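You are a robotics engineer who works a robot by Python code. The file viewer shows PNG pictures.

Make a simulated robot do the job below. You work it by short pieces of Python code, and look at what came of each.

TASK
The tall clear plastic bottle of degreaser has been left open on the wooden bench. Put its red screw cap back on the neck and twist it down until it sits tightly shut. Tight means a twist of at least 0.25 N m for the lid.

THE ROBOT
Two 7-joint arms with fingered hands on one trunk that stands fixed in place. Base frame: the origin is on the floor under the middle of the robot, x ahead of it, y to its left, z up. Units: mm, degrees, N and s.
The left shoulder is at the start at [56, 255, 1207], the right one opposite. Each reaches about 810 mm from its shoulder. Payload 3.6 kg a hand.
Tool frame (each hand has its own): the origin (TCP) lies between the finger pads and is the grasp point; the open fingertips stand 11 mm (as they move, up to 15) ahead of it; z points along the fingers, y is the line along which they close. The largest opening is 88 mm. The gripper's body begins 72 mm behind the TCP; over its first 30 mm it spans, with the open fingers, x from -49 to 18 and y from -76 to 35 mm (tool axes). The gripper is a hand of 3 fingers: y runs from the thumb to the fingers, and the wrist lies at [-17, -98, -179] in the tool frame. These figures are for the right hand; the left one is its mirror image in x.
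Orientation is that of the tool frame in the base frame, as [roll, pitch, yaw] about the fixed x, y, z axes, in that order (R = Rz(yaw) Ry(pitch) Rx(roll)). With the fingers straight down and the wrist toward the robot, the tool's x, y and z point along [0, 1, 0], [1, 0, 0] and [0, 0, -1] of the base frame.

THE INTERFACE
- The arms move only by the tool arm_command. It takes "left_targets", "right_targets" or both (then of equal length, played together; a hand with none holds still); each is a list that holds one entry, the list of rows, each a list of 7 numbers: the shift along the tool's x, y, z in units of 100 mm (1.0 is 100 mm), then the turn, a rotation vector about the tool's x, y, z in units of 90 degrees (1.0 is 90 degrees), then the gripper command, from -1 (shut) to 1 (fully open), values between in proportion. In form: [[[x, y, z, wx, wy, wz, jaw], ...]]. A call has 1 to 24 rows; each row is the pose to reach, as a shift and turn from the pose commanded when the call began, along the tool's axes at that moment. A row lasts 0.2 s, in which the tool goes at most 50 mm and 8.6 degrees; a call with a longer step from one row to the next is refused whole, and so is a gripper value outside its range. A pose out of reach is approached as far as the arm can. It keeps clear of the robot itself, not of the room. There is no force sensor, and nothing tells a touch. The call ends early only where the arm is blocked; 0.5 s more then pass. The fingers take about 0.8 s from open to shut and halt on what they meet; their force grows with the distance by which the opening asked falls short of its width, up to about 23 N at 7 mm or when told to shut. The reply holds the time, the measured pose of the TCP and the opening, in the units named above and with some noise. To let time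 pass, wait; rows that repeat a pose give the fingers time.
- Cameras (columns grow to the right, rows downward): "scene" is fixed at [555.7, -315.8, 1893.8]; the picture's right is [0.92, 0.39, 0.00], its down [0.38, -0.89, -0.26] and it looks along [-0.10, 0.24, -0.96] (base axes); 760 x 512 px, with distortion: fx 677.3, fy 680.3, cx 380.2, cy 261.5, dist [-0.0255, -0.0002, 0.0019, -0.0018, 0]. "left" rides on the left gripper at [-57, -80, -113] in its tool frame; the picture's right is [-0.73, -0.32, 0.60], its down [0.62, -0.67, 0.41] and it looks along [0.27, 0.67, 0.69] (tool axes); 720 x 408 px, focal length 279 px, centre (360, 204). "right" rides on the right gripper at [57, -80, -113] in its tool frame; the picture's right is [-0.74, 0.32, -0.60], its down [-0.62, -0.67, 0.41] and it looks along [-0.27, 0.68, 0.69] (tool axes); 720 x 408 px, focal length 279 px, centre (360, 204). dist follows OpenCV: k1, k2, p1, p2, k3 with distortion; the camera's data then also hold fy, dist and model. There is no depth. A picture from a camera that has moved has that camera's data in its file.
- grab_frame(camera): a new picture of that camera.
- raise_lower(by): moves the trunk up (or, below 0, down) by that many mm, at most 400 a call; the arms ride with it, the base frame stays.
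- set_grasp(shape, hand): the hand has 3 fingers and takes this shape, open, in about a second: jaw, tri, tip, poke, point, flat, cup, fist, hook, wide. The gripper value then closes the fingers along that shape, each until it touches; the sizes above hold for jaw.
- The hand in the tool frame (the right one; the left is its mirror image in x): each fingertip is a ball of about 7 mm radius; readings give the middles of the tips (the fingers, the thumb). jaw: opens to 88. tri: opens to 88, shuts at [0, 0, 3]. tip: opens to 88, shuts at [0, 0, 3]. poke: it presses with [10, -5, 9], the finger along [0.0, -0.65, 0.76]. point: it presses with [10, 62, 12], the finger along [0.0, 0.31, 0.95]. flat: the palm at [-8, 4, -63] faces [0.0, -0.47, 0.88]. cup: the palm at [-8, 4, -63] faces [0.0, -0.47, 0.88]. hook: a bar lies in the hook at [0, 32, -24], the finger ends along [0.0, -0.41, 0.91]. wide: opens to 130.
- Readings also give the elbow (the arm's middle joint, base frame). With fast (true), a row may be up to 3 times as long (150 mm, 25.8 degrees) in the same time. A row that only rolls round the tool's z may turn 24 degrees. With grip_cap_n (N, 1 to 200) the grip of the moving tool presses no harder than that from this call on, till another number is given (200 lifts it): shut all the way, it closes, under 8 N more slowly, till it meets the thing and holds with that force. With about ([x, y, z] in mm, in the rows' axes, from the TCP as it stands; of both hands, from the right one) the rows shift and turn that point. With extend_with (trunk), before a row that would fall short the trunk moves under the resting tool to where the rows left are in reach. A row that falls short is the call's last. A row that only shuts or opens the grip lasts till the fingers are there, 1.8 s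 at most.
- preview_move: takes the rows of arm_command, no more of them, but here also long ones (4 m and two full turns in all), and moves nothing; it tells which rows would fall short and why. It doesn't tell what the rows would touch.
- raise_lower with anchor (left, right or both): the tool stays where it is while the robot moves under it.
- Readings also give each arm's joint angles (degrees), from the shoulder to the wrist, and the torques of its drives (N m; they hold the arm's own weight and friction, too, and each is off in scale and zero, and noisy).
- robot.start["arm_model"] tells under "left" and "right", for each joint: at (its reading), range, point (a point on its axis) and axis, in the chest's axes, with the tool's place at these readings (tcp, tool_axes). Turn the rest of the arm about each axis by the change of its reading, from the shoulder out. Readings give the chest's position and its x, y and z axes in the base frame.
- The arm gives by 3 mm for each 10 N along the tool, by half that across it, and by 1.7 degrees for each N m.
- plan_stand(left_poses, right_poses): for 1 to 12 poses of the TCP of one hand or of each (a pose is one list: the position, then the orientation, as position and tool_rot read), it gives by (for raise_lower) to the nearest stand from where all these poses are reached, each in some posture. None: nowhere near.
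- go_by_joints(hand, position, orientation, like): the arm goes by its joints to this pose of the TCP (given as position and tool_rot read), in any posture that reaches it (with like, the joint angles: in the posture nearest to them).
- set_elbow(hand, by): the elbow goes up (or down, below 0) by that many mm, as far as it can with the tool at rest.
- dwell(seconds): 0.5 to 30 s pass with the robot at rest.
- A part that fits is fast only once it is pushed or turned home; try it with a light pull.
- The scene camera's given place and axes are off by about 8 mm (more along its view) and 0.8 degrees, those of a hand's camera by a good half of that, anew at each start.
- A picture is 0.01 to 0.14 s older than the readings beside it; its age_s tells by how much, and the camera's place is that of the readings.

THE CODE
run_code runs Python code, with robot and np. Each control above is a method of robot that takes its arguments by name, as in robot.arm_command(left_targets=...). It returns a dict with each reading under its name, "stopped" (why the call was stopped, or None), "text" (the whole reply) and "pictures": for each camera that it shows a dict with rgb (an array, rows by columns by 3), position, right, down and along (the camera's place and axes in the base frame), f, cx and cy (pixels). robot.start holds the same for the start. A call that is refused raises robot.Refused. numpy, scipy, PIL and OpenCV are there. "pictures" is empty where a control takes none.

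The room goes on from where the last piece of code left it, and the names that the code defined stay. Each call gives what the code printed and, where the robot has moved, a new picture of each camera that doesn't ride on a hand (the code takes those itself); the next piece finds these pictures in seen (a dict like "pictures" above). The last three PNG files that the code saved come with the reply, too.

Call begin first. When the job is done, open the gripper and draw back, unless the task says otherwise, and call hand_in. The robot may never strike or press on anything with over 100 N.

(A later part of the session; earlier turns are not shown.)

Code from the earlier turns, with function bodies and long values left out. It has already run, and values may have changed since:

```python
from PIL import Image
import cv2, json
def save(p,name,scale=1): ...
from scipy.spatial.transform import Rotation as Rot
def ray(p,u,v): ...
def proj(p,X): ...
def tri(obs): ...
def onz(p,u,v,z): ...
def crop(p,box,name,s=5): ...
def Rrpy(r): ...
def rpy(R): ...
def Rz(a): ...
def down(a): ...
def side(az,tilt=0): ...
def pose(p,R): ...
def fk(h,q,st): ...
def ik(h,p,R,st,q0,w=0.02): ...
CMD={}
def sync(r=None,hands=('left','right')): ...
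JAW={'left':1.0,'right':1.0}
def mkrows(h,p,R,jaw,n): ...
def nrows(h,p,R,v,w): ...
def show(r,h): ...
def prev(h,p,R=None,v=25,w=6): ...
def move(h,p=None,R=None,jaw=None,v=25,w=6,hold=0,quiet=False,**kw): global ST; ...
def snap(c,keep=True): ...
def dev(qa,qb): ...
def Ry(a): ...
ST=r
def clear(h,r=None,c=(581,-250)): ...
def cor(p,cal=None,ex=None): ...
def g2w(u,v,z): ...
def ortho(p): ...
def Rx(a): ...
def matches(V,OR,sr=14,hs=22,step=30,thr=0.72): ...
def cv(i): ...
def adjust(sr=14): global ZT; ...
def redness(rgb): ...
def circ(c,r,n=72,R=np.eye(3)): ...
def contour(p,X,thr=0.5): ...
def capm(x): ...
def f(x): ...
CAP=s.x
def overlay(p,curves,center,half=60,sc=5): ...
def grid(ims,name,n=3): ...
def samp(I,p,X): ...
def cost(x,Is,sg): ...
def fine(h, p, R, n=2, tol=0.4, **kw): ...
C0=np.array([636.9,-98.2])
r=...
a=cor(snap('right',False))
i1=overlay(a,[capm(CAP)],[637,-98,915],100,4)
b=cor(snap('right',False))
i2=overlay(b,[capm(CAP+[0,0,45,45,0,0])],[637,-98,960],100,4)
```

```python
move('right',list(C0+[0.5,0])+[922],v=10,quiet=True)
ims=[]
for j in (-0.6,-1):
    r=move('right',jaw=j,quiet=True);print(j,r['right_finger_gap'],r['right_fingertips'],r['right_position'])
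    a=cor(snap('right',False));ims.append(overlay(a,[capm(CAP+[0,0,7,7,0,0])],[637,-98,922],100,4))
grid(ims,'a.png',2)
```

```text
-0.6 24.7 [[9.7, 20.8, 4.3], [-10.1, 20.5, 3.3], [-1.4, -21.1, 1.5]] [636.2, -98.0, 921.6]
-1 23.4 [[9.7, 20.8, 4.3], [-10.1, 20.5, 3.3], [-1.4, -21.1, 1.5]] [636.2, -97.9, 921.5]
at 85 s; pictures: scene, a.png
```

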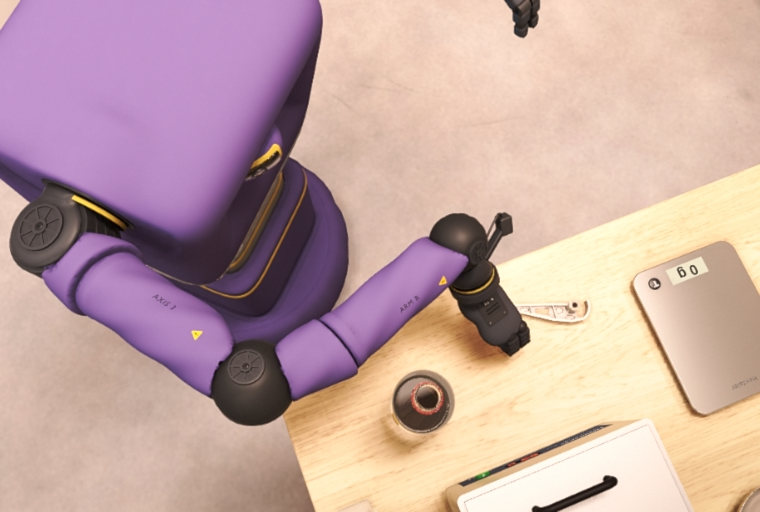

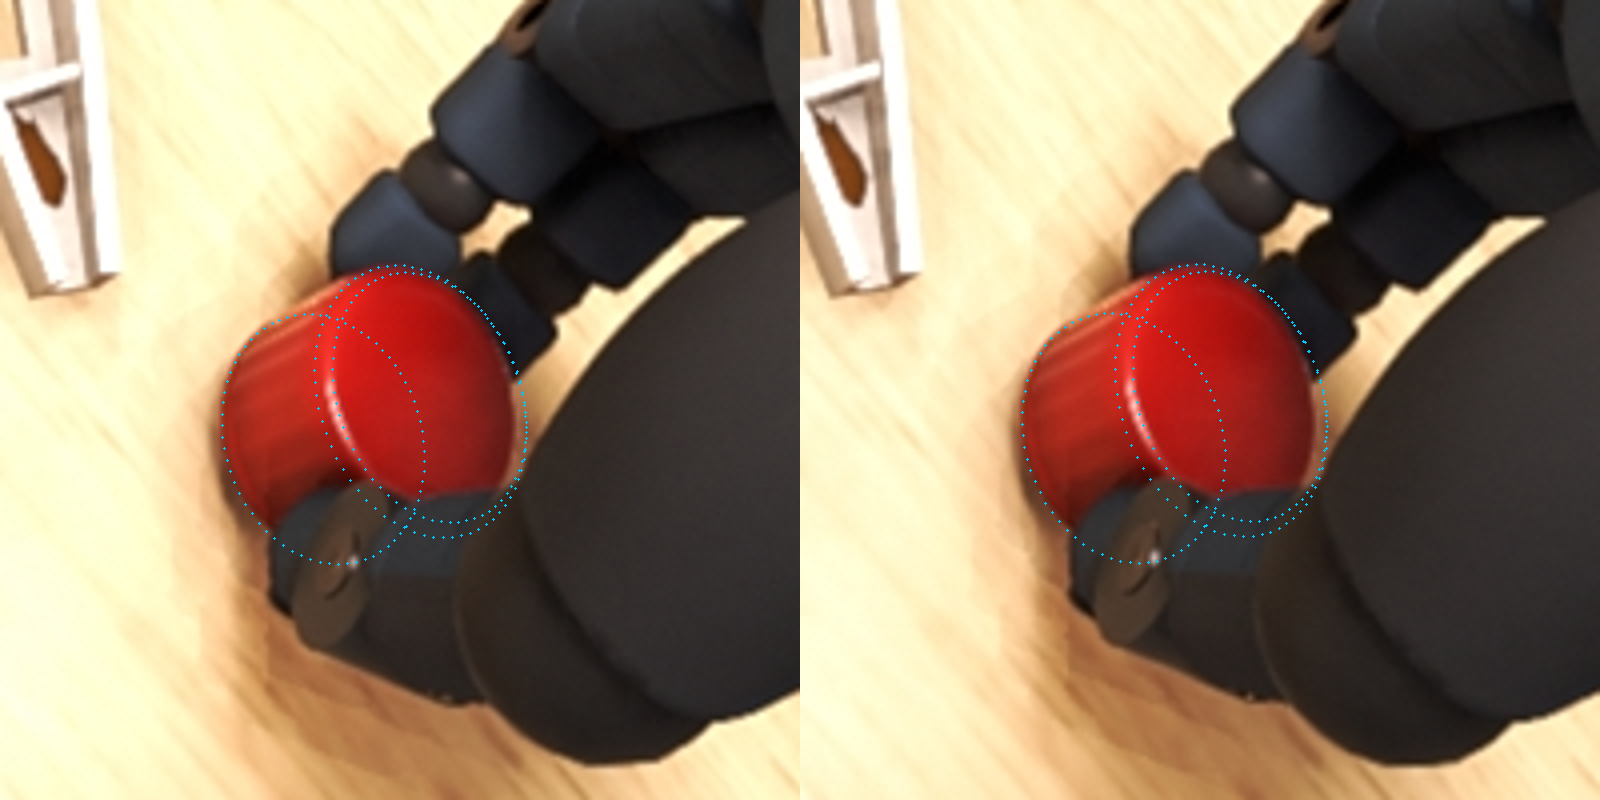

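```python
move('right',[620,-90,1080],v=20,quiet=True);print(clear('right'))
move('right',[590,-110,1230],down(-10),v=20);print(clear('right'))
move('right',[580,-250,1240],down(20),v=20);print(clear('right'))
sync(ST,['left'])
BC=np.array([580.25,-249.45])
for az in (-55,-65,-75):
    R=side(az);z=R[:,2]
    for d in (250,130,0):
        p=np.r_[BC,1020]-z*d
        print(az,d,p.round(),prev('left',p,R,w=6).split('\n')[0])
```

```text
[164, 123]
right t 88.8 pos [588.5, -110.8, 1231.8] rot [179.9, 0.0, 80.1] gap 23.3 q [138.9, 16.9, -85.9, 68.3, 85.5, -99.1, 58.9] elbow [336.6, -316.7, 1272.0] stopped None
   err [-1.5 -0.8  1.8] 0.14
[248, 148]
right t 91.0 pos [577.7, -250.4, 1239.0] rot [-179.9, -0.1, 109.7] gap 23.3 q [134.7, 38.7, -77.1, 71.8, 94.8, -94.2, 17.7] elbow [308.4, -428.5, 1234.8] stopped None
   err [-2.3 -0.4 -1. ] 0.33
[265, 94]
-55 250 [ 437.  -45. 1020.] left hand would fall short: row 9, 10, 11, 12, 13, 14, 15, 16, 17, 18 (row 9: joint 4 at its end (1 is at the shoulder); short by 9.0 mm and 3.0 degrees; the last pose is in reach with the trunk moved by 100.0 mm; with extend_with the robot looks for a place from which the rows are in reach)
-55 130 [ 506. -143. 1020.] every row is in reach
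-55 0 [ 580. -249. 1020.] every row is in reach
-65 250 [ 475.  -23. 1020.] every row is in reach
-65 130 [ 525. -132. 1020.] every row is in reach
-65 0 [ 580. -249. 1020.] every row is in reach
-75 250 [ 516.   -8. 1020.] every row is in reach
-75 130 [ 547. -124. 1020.] every row is in reach
-75 0 [ 580. -249. 1020.] every row is in reach
at 91 s; pictures: scene
```

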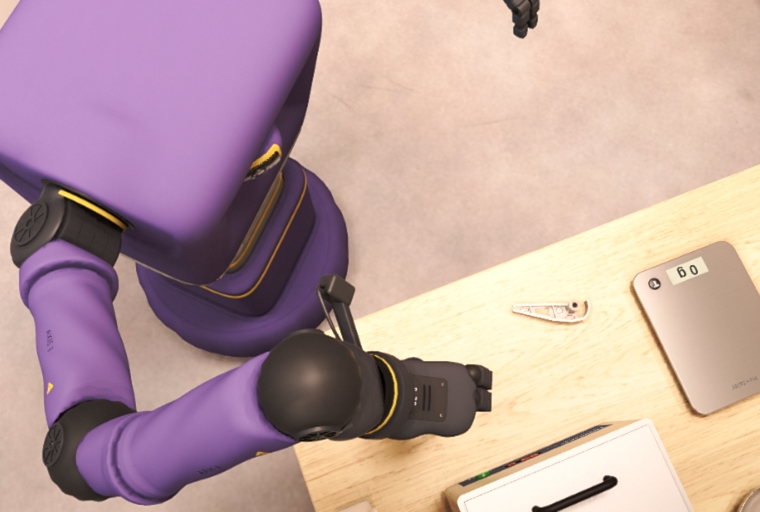

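```python
AZ=-68;RL=side(AZ);zL=RL[:,2]
move('left',np.r_[BC,1040]-zL*240,RL,v=25,w=6,hold=1);a=snap('left')
print(ST['left_fingertips'])
print(prev('left',np.r_[BC,1020],RL))
save(a,'a.png',2)
```

```text
left t 95.6 pos [488.3, -25.9, 1038.3] rot [146.7, 89.8, 78.6] gap 129.0 q [61.9, 26.4, -66.5, 134.9, -12.4, -67.1, 151.5] elbow [327.0, 370.4, 908.2] stopped None
   err [-2.   1.  -1.7] 0.22
[[-10.2, 72.2, -10.6], [10.0, 72.1, -11.7], [-0.4, -71.4, -13.7]]
every row is in reach
left fingertips at the last pose, as now bent (base frame): [[642.0, -212.0, 1028.0], [642.0, -212.0, 1008.0], [509.0, -263.0, 1018.0]]
at 96 s; pictures: scene, a.png
```

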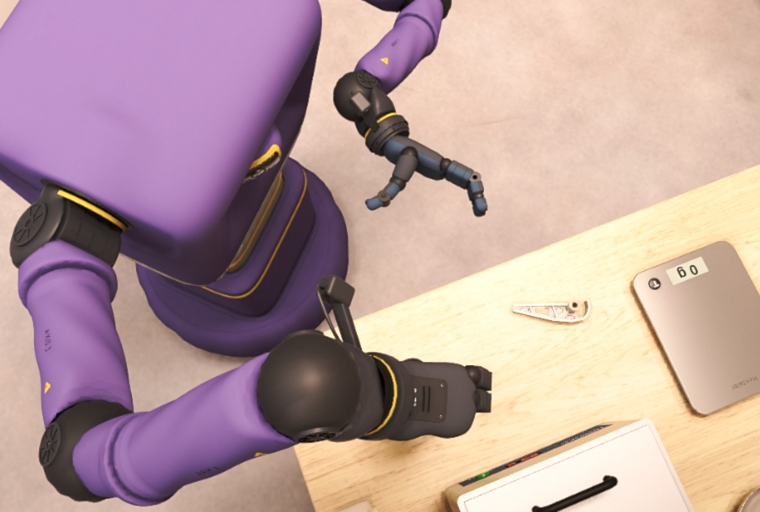

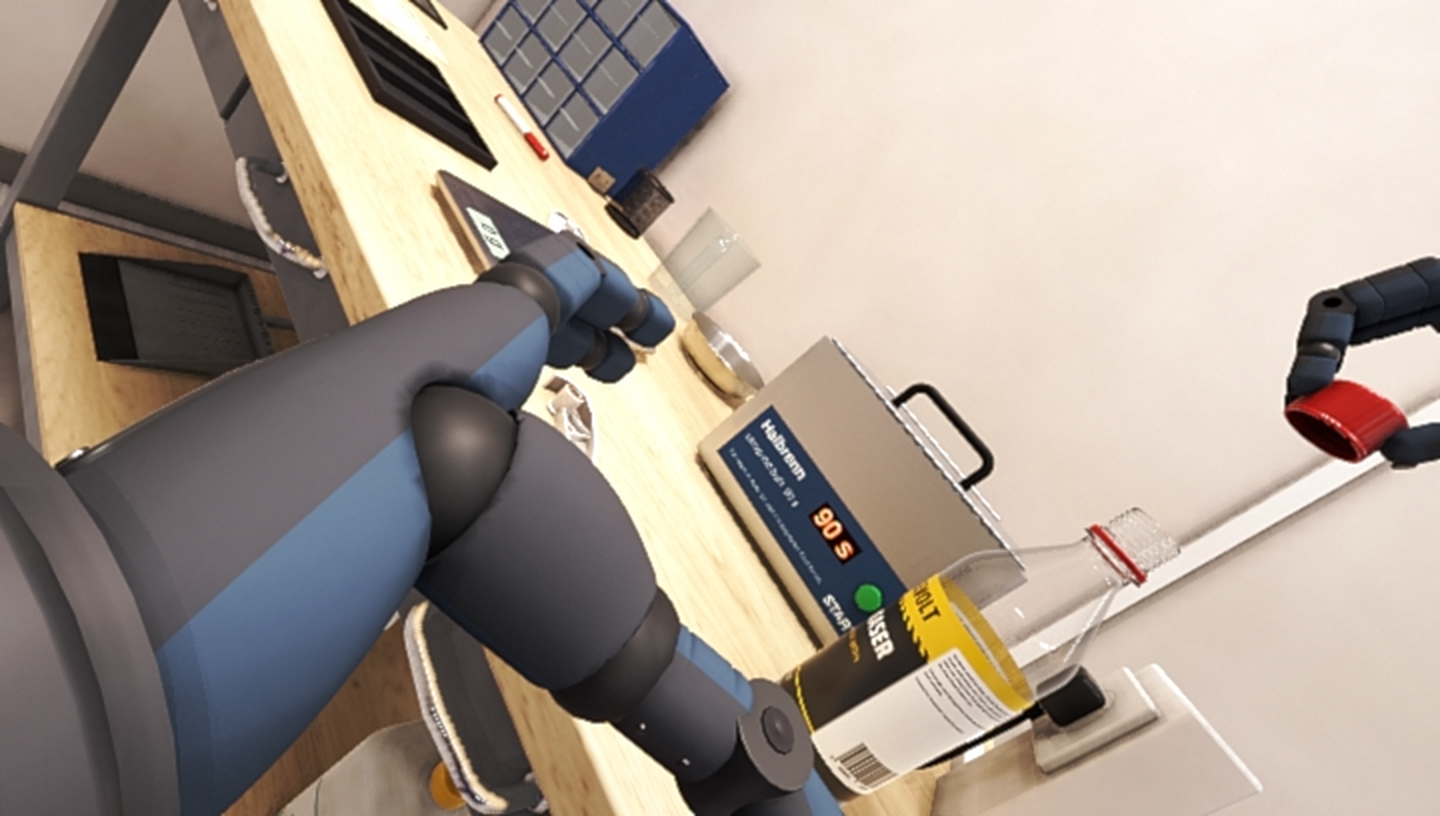

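```python
def bottle_curves(c): 
    c=list(c);return [circ(c+[1140.6],13.55,36),circ(c+[1118.4],16.7,36),circ(c+[1030],38,60),circ(c+[960],38,60)]
def full(p,curves,name,sc=2):
    im=np.array(Image.fromarray(p['rgb']).resize((p['rgb'].shape[1]*sc,p['rgb'].shape[0]*sc),Image.BICUBIC))
    for c in curves:
        for a in (proj(p,c)+0.5)*sc-0.5: cv2.circle(im,(int(round(a[0])),int(round(a[1]))),1,(0,200,255),-1)
    Image.fromarray(im).save(name)
move('left',np.r_[BC,1020]-zL*100,RL,v=20,hold=1);a=snap('left')
full(cor(a),bottle_curves(BC),'a.png')
grid([overlay(cor(a),bottle_curves(BC),list(BC)+[1130],50,8)],'b.png',1)
```

```text
left t 97.7 pos [542.5, -156.0, 1017.7] rot [155.3, 89.9, 87.2] gap 129.0 q [62.3, 2.4, -68.2, 105.8, -20.3, -59.7, 150.3] elbow [345.1, 241.7, 894.2] stopped None
   err [-0.3  0.7 -2.3] 0.14
at 98 s; pictures: scene, a.png, b.png
```

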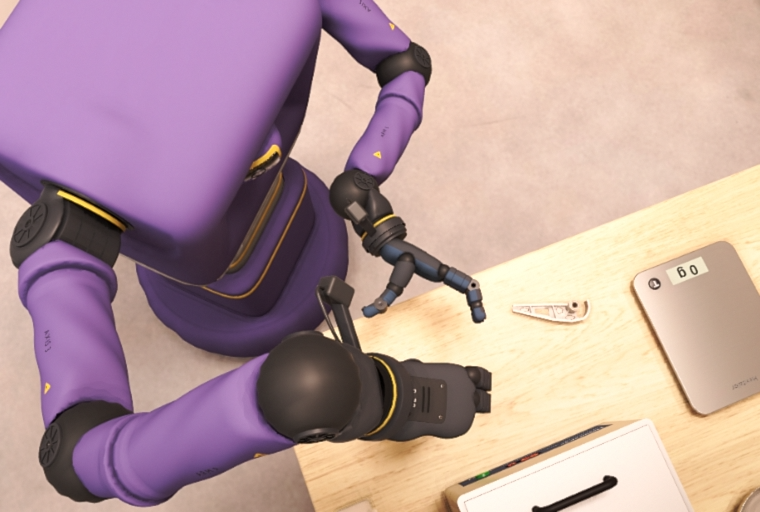

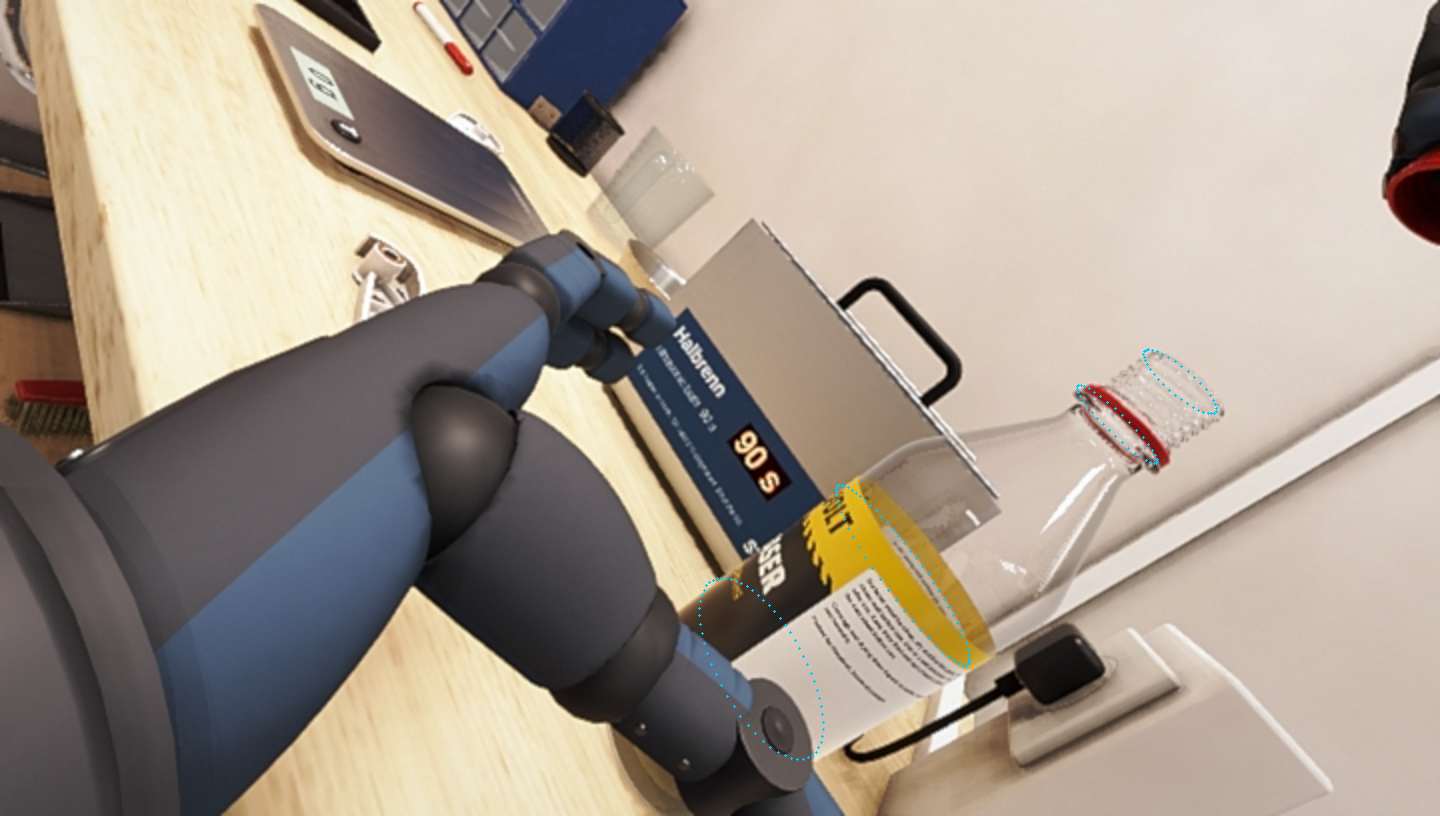

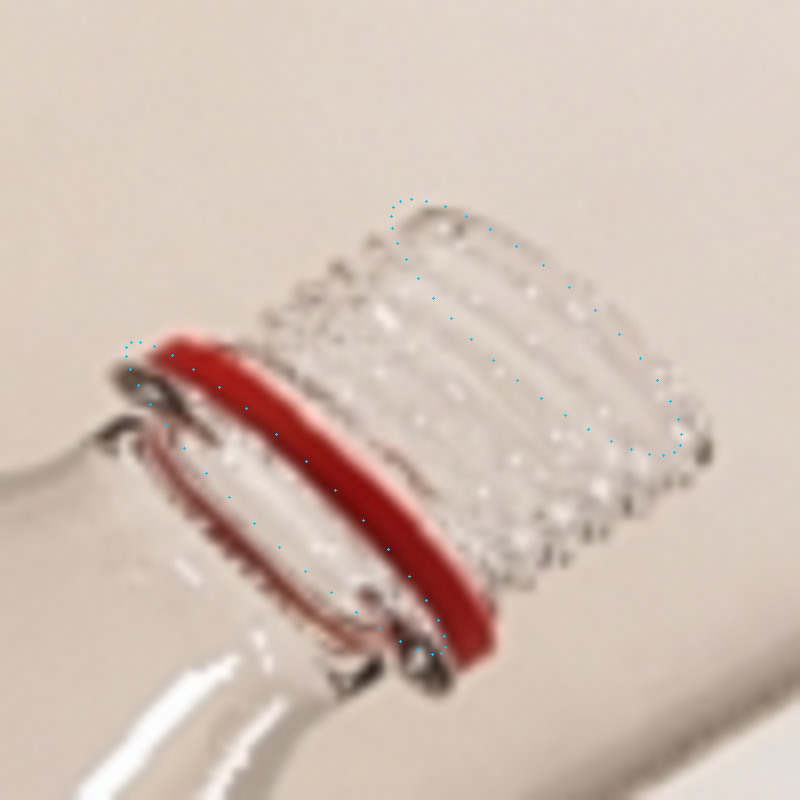

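```python
move('left',np.r_[BC,1020]-zL*3-RL[:,1]*0.8,RL,v=10,hold=1);a=snap('left');b=snap('right',False)
print(ST['left_fingertips'])
full(cor(a),bottle_curves(BC),'a.png');full(cor(b),bottle_curves(BC),'b.png')
```

```text
left t 100.2 pos [577.8, -246.4, 1017.4] rot [128.8, 89.8, 60.7] gap 129.0 q [77.9, -10.6, -80.1, 80.3, -19.3, -56.1, 168.7] elbow [372.4, 169.0, 969.9] stopped None
   err [-0.6  0.6 -2.6] 0.22
[[-10.2, 72.2, -10.6], [10.0, 72.1, -11.7], [-0.4, -71.4, -13.7]]
at 100 s; pictures: scene, a.png, b.png
```

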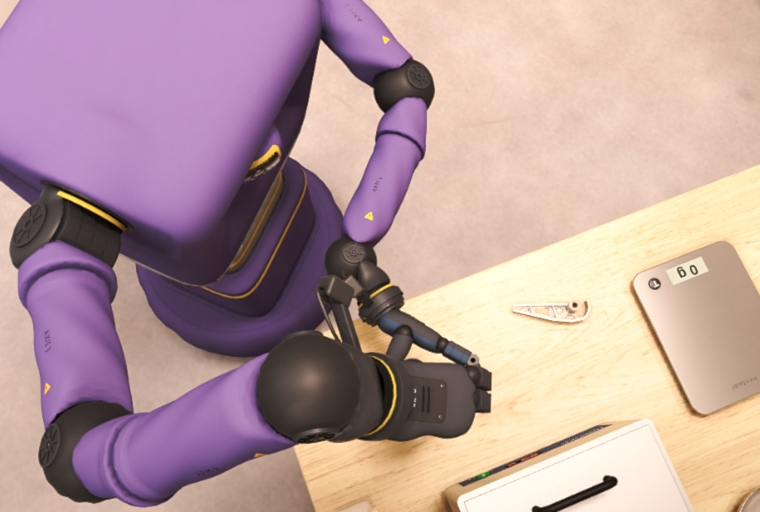

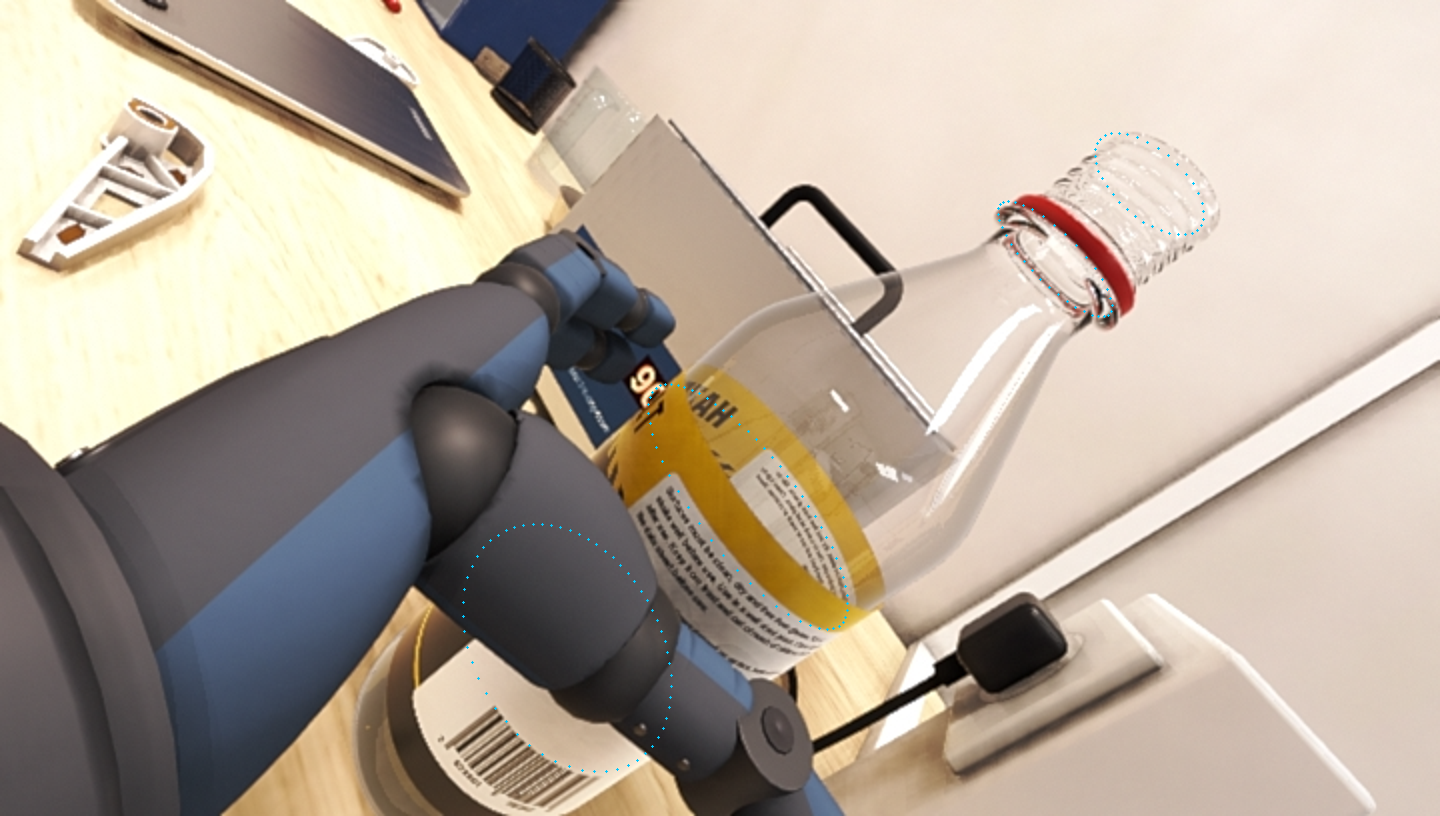

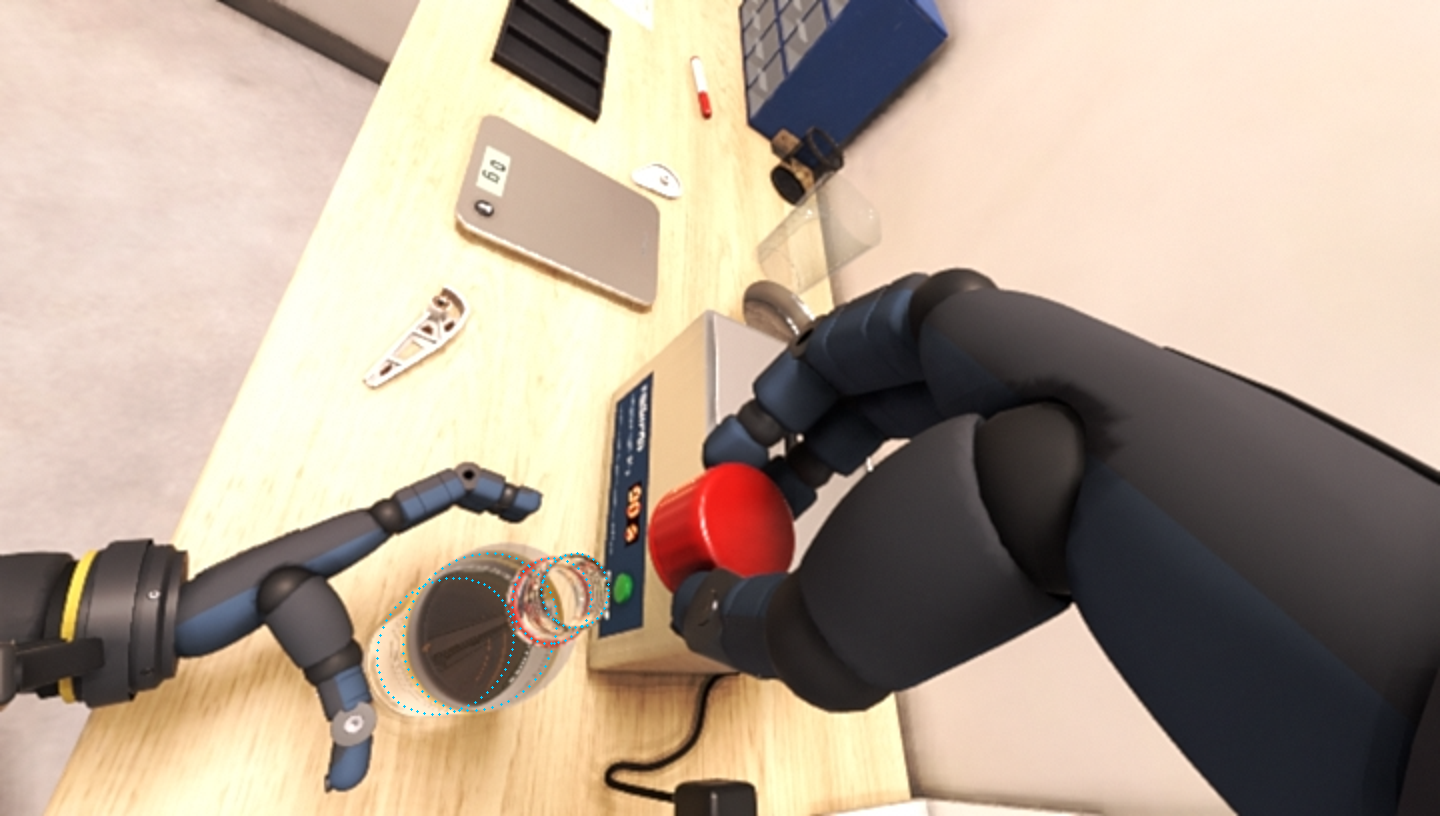

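```python
move('left',np.r_[BC,1020]-zL*1-RL[:,1]*0.3,RL,v=10,hold=1)
r=move('left',jaw=0.38,hold=1);print(r['left_fingertips'])
b=cor(snap('right',False))
pl=np.array(r['left_position']);Rl=Rrpy(r['left_tool_rot'])
tips=[pl+Rl@np.array(t) for t in r['left_fingertips']]
print([ (t.round(1),round(float(np.hypot(*(t[:2]-BC))-7-38),1)) for t in tips])
grid([overlay(b,[circ(list(BC)+[1018],38,60)]+[circ(t,7,16) for t in tips],list(BC)+[1018],80,6)],'b.png',1)
a=snap('left',False);full(cor(a),bottle_curves(BC)+[circ(t,7,16) for t in tips],'a.png')
```

```text
left t 100.8 pos [579.5, -247.6, 1018.4] rot [131.7, 89.7, 63.6] gap 129.0 q [78.0, -11.0, -79.9, 79.4, -19.3, -55.7, 168.7] elbow [372.3, 168.1, 971.0] stopped None
   err [-0.1  1.  -1.6] 0.32
left t 102.5 pos [579.4, -247.6, 1018.1] rot [131.7, 89.7, 63.6] gap 90.3 q [77.9, -11.0, -79.9, 79.4, -19.3, -55.7, 168.7] elbow [372.3, 168.1, 971.0] stopped None
   err [-0.2  1.  -1.9] 0.32
[[-9.9, 52.1, 3.0], [10.4, 51.2, 2.5], [0.1, -52.3, 1.6]]
[(array([ 628.8, -231. , 1028.2]), 7.0), (array([ 627.9, -230.8, 1007.9]), 6.1), (array([ 531.5, -268.6, 1017.8]), 7.4)]
at 103 s; pictures: scene, b.png, a.png
```

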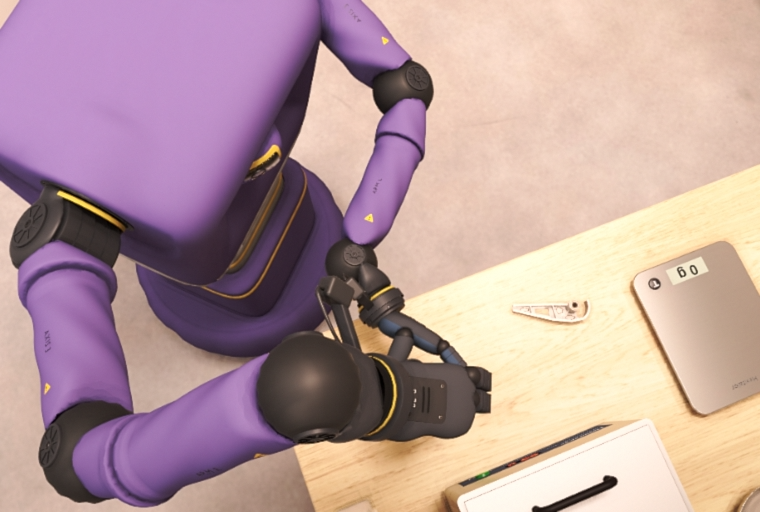

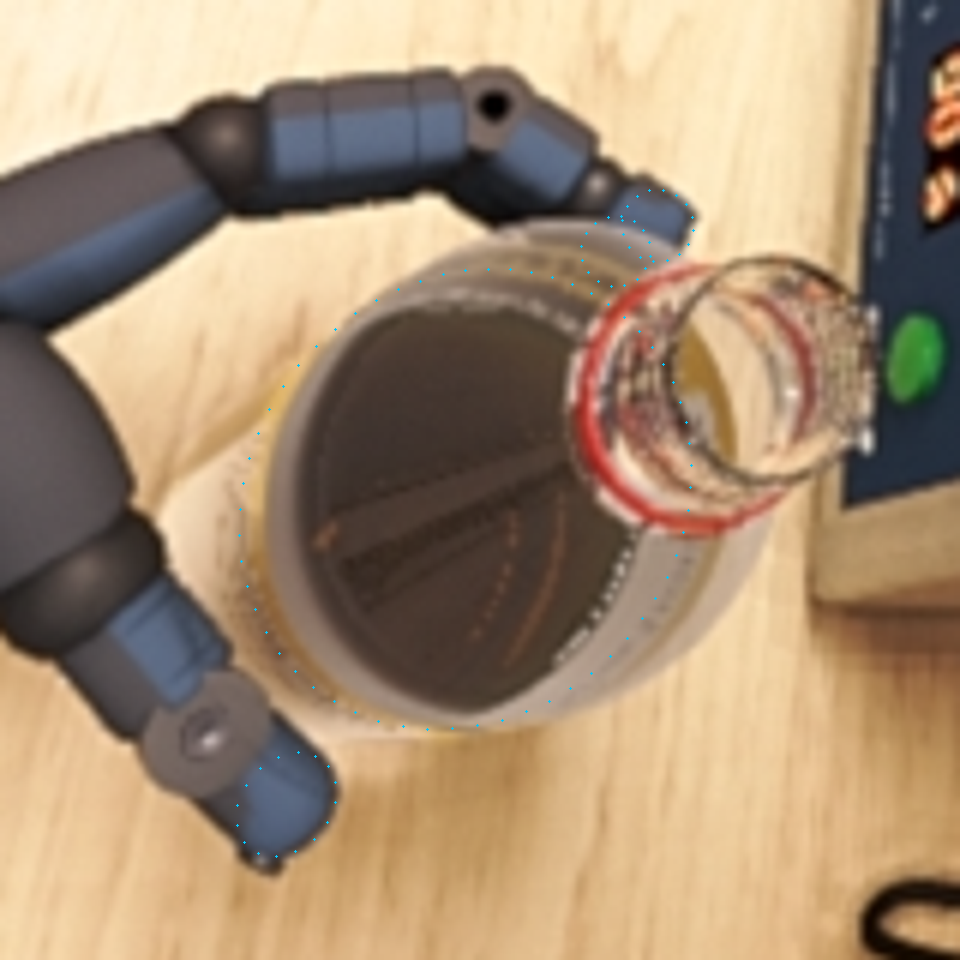

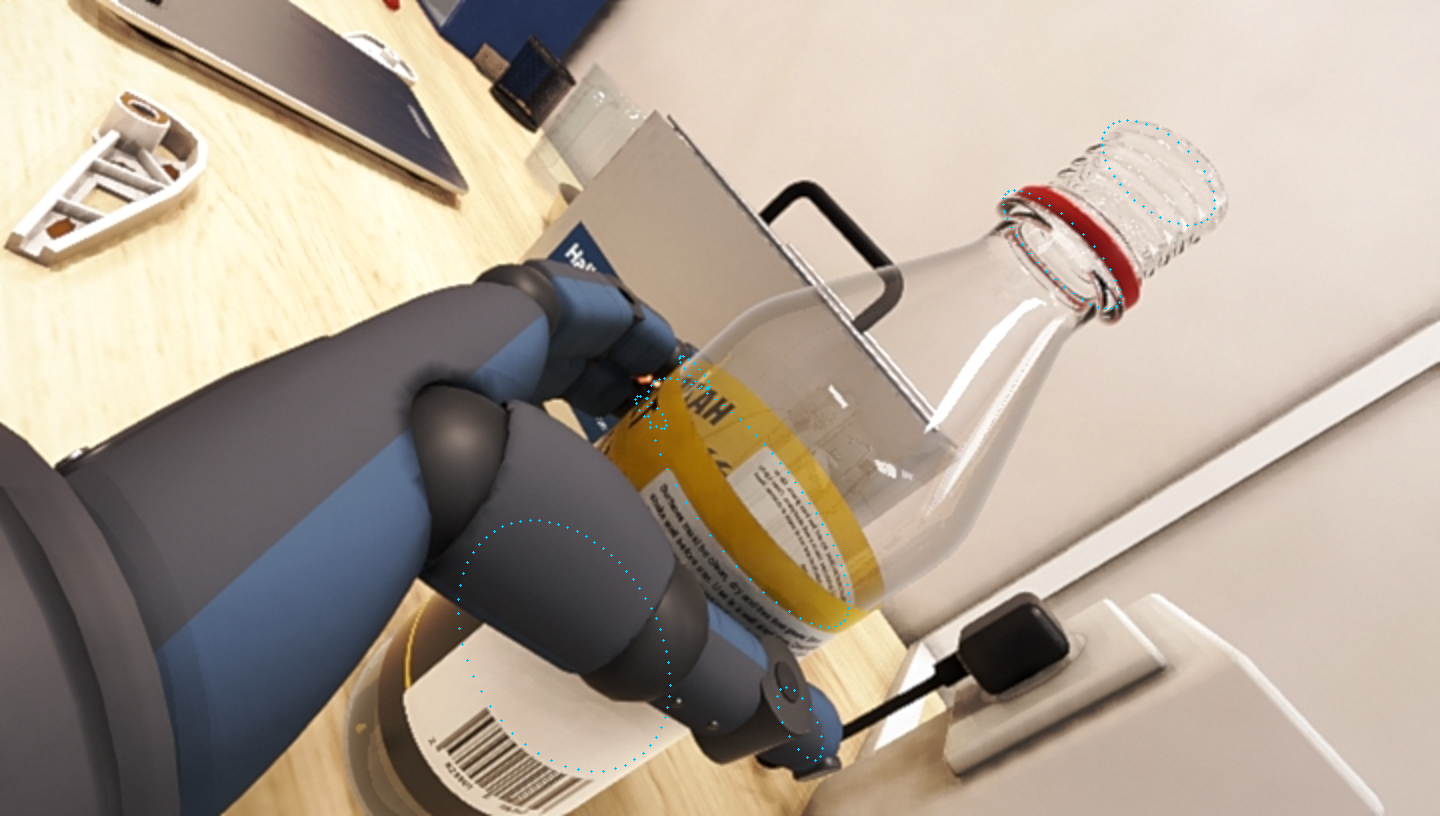

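```python
ims=[]
for j in (0.27,0.19,0.13,0.07,0.0):
    r=move('left',jaw=j,quiet=True,hold=1,grip_cap_n=18);print(j,r['left_finger_gap'],r['left_fingertips'],r['left_position'])
    b=cor(snap('right',False));ims.append(overlay(b,bottle_curves(BC)[:2],list(BC)+[1130],40,6))
grid(ims,'b.png')
a=snap('left',False);full(cor(a),bottle_curves(BC),'a.png')
```

```text
0.27 80.3 [[-9.9, 48.7, 4.2], [10.6, 47.8, 3.1], [0.3, -48.8, 2.8]] [578.7, -248.6, 1017.4]
0.19 78.0 [[-9.6, 45.9, 4.3], [9.9, 46.8, 4.3], [-0.5, -46.7, 2.2]] [578.7, -248.5, 1017.4]
0.13 74.8 [[-9.9, 43.9, 2.6], [9.8, 44.3, 3.3], [-0.3, -45.5, 3.2]] [579.0, -248.4, 1017.4]
0.07 72.9 [[-9.6, 41.7, 3.9], [9.7, 41.9, 4.2], [0.6, -41.5, 2.6]] [578.7, -248.5, 1017.5]
0.0 71.3 [[-10.1, 40.8, 3.7], [10.4, 40.5, 3.8], [0.2, -40.6, 3.0]] [578.8, -248.6, 1017.4]
at 107 s; pictures: scene, b.png, a.png
```

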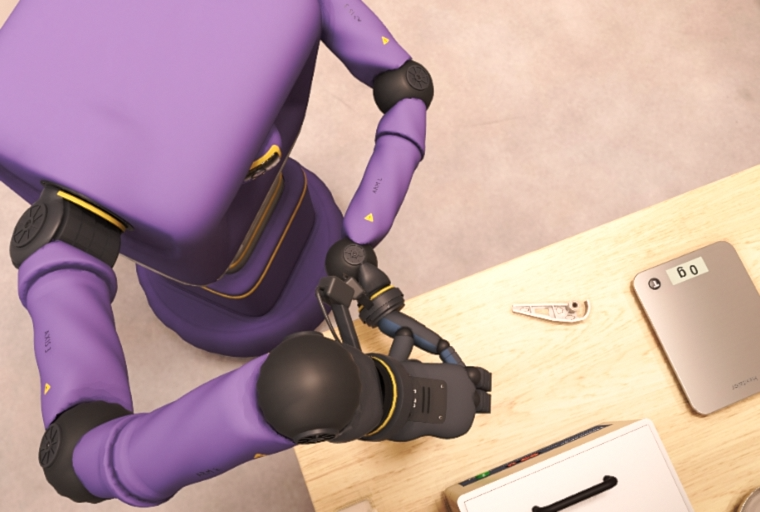

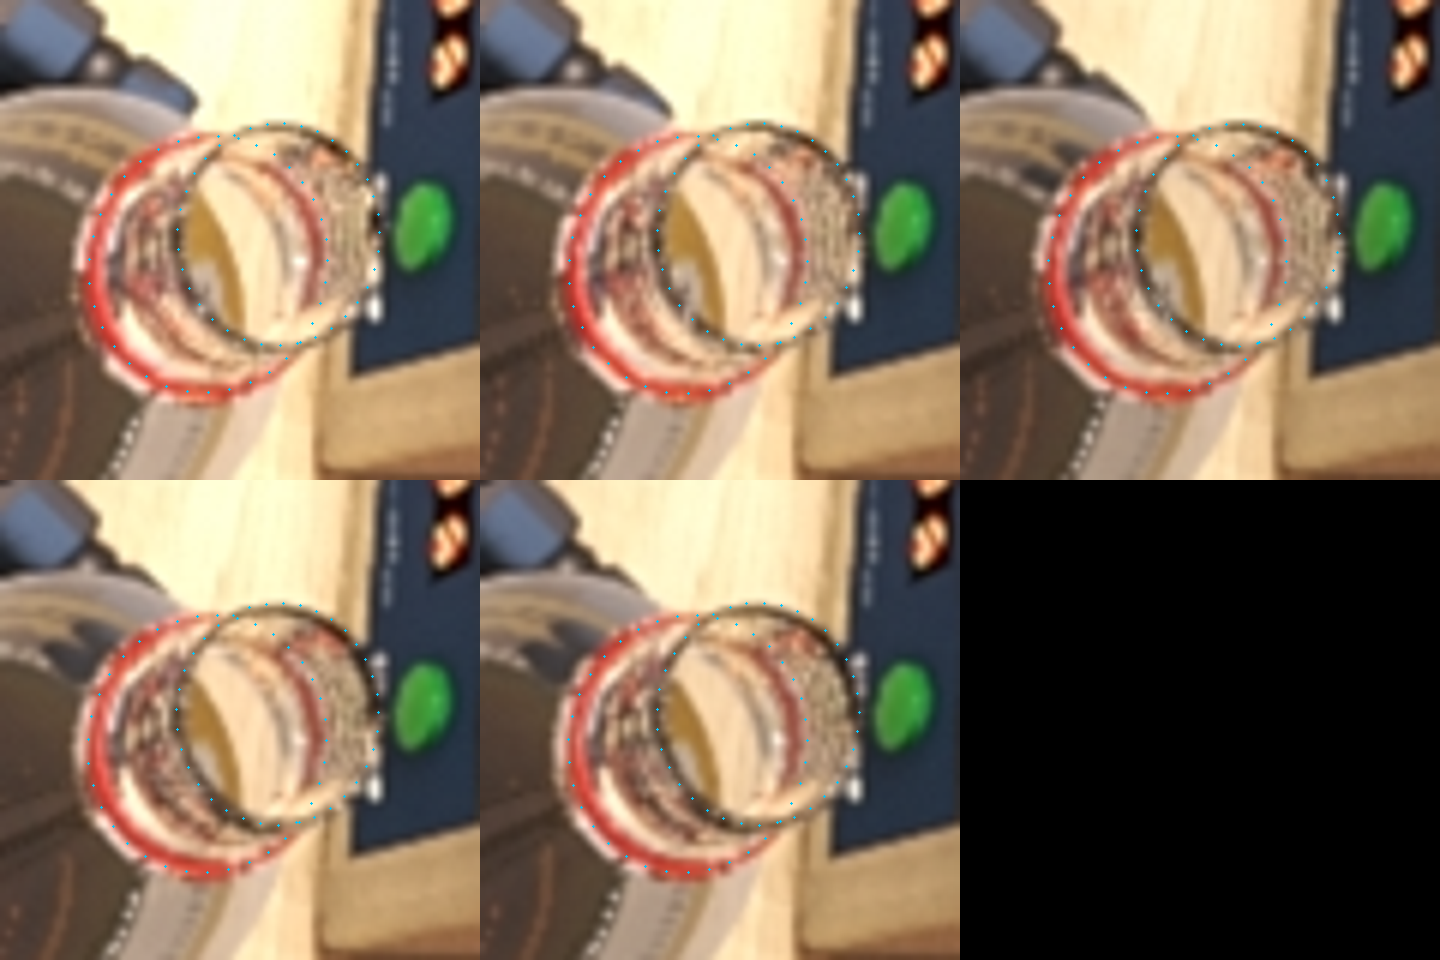

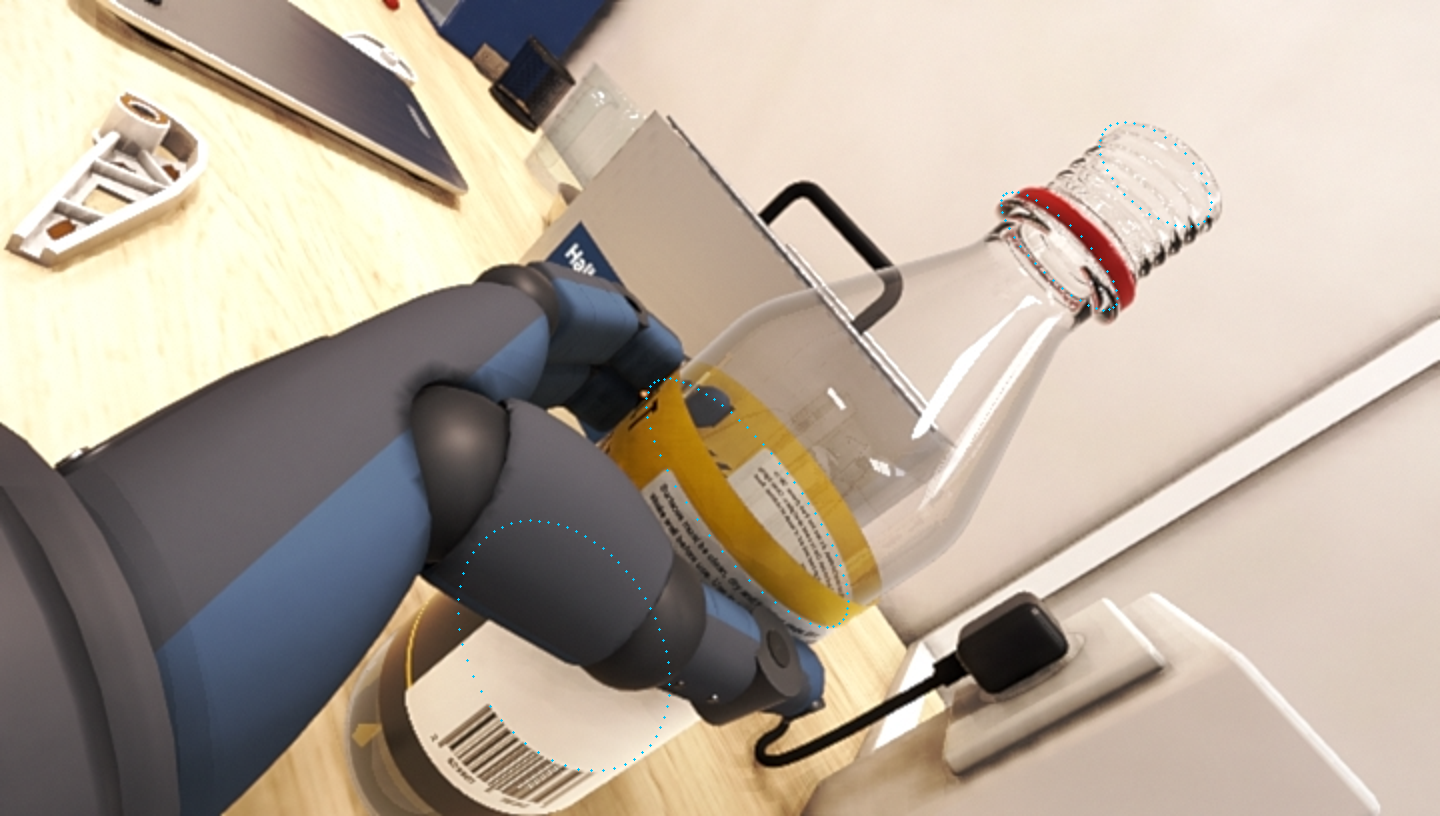

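```python
print(robot.dwell(seconds=0.5)['text'])
for a in (-60,-45,-30,60,75,90,105):
    print(a,prev('right',list(BC)+[1160],down(a)).split('\n')[0])
move('right',list(BC+[1,0])+[1168],down(20),v=12,hold=1,grip_cap_n=200)
a=cor(snap('left',False));b=cor(snap('right',False))
grid([overlay(a,bottle_curves(BC)[:2],list(BC)+[1145],80,5),overlay(b,bottle_curves(BC)[:2],list(BC)+[1145],80,5)],'a.png',2)
print(ST['left_finger_gap'])
```

```text
t: 107.6
left_position: [578.9, -248.7, 1017.4]
left_tool_rot: [131.7, 89.7, 63.6]
left_finger_gap: 70.7
left_shape: wide
left_fingertips: [[-10.1, 40.8, 3.7], [10.4, 40.5, 3.8], [0.2, -40.6, 3.0]]
left_joint angles: [77.9, -11.0, -79.9, 79.6, -19.3, -55.8, 168.6]
left_joint torques: [12.48, -2.5, 6.34, 2.93, -0.73, -0.07, -0.14]
left_elbow: [372.3, 168.1, 971.0]
right_position: [578.5, -252.5, 1239.8]
right_tool_rot: [-179.8, 0.0, 109.7]
right_finger_gap: 23.3
right_shape: jaw
right_fingertips: [[9.7, 20.8, 4.3], [-10.1, 20.5, 3.3], [-1.5, -20.6, 1.4]]
right_joint angles: [135.3, 38.9, -78.4, 72.0, 95.5, -93.6, 17.8]
right_joint torques: [17.91, -2.4, 6.58, -0.7, -0.11, 0.32, 0.01]
right_elbow: [306.7, -427.9, 1232.0]
trunk travel left (down, up): [-229.0, 528.0]
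chest position: [79.8, -2.2, 1087.8]
chest axes: [[0.9802, 0.0003, -0.1978], [0.0, 1.0, 0.0013], [0.1978, -0.0013, 0.9802]]
-60 every row is in reach
-45 every row is in reach
-30 every row is in reach
60 every row is in reach
75 every row is in reach
90 every row is in reach
105 every row is in reach
right t 110.2 pos [579.6, -249.6, 1168.0] rot [-179.8, 0.0, 109.7] gap 23.3 q [127.6, 45.8, -78.4, 86.5, 92.4, -87.2, 23.9] elbow [306.7, -458.3, 1196.7] stopped None
   err [-1.6 -0.2  0. ] 0.36
70.6
at 110 s; pictures: scene, a.png
```

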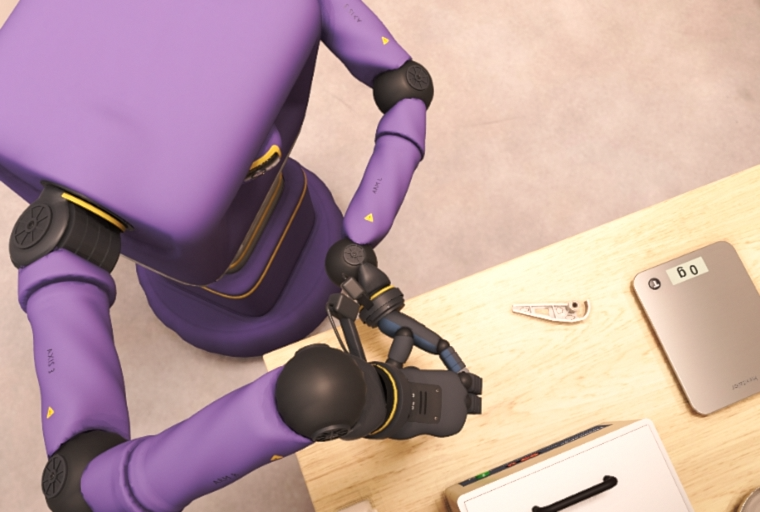

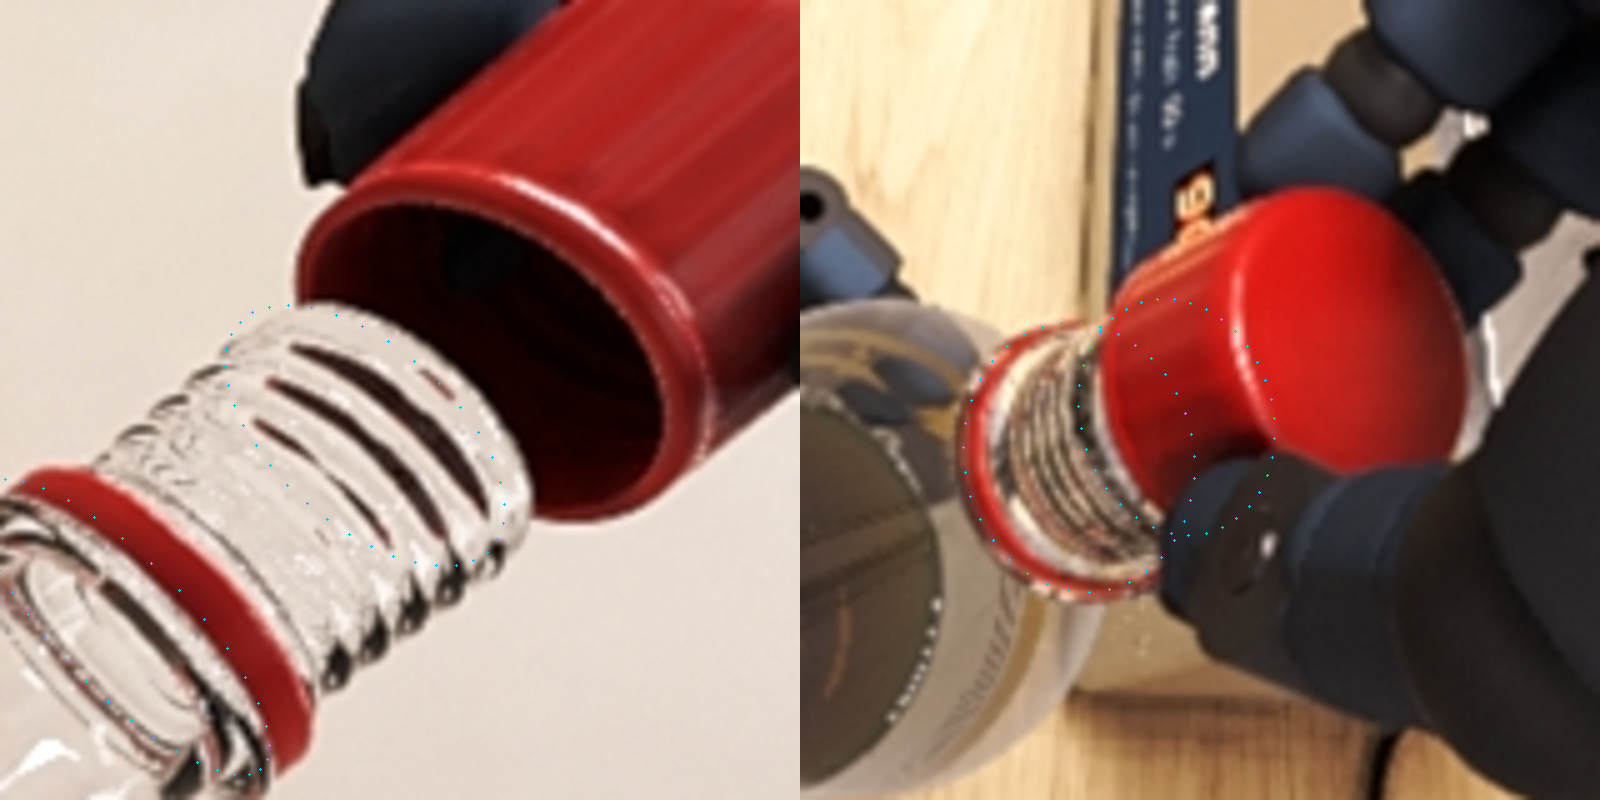

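```python
def upright(p,c=None,z0=1095,z1=1195,hw=40,sc=8):
    c=BC if c is None else c
    d=np.r_[c-p['position'][:2],0];d/=np.linalg.norm(d);e=np.array([d[1],-d[0],0])
    s,z=np.meshgrid(np.arange(-hw,hw,1/sc),np.arange(z1,z0,-1/sc))
    X=np.r_[c,0]+s[...,None]*e+z[...,None]*np.array([0,0,1.])
    uv=proj(p,X.reshape(-1,3)).reshape(s.shape+(2,)).astype(np.float32)
    return cv2.remap(p['rgb'],uv[...,0],uv[...,1],cv2.INTER_CUBIC),e
def marks(im,z0=1095,z1=1195,hw=40,sc=8):
    im=im.copy()
    for s in (-16.7,0,16.7): im[::6,int(round((s+hw)*sc))]=(0,220,255)
    for z in range(int(np.ceil(z0/10))*10,int(z1),10):
        y=int((z1-z)*sc);im[min(y,im.shape[0]-1),:30]=(0,0,255);cv2.putText(im,str(z),(32,y+5),0,0.5,(0,0,255),1)
    return im
def look(name='a.png',**kw):
    a=cor(snap('left',False));b=cor(snap('right',False))
    ua,ea=upright(a,**kw);ub,eb=upright(b,**kw)
    if name: grid([marks(ua,**kw),marks(ub,**kw)],name,2)
    return a,b,ua,ub,ea,eb
V20=look('b.png')
move('right',None,down(75),hold=1)
V75=look('a.png');print(V75[4:],V20[4:])
```

```text
right t 112.7 pos [580.9, -248.7, 1167.8] rot [179.9, -0.1, 164.9] gap 23.3 q [119.8, 37.0, -68.6, 60.1, 115.0, -98.5, -39.0] elbow [341.0, -421.7, 1184.9] stopped None
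   err [-0.4  0.8 -0.2] 0.17
(array([-0.5352026 , -0.84472373,  0.        ]), array([ 0.59401756, -0.80445207,  0.        ])) (array([-0.53520351, -0.84472315,  0.        ]), array([-0.33068403, -0.94374153,  0.        ]))
at 113 s; pictures: scene, b.png, a.png
```

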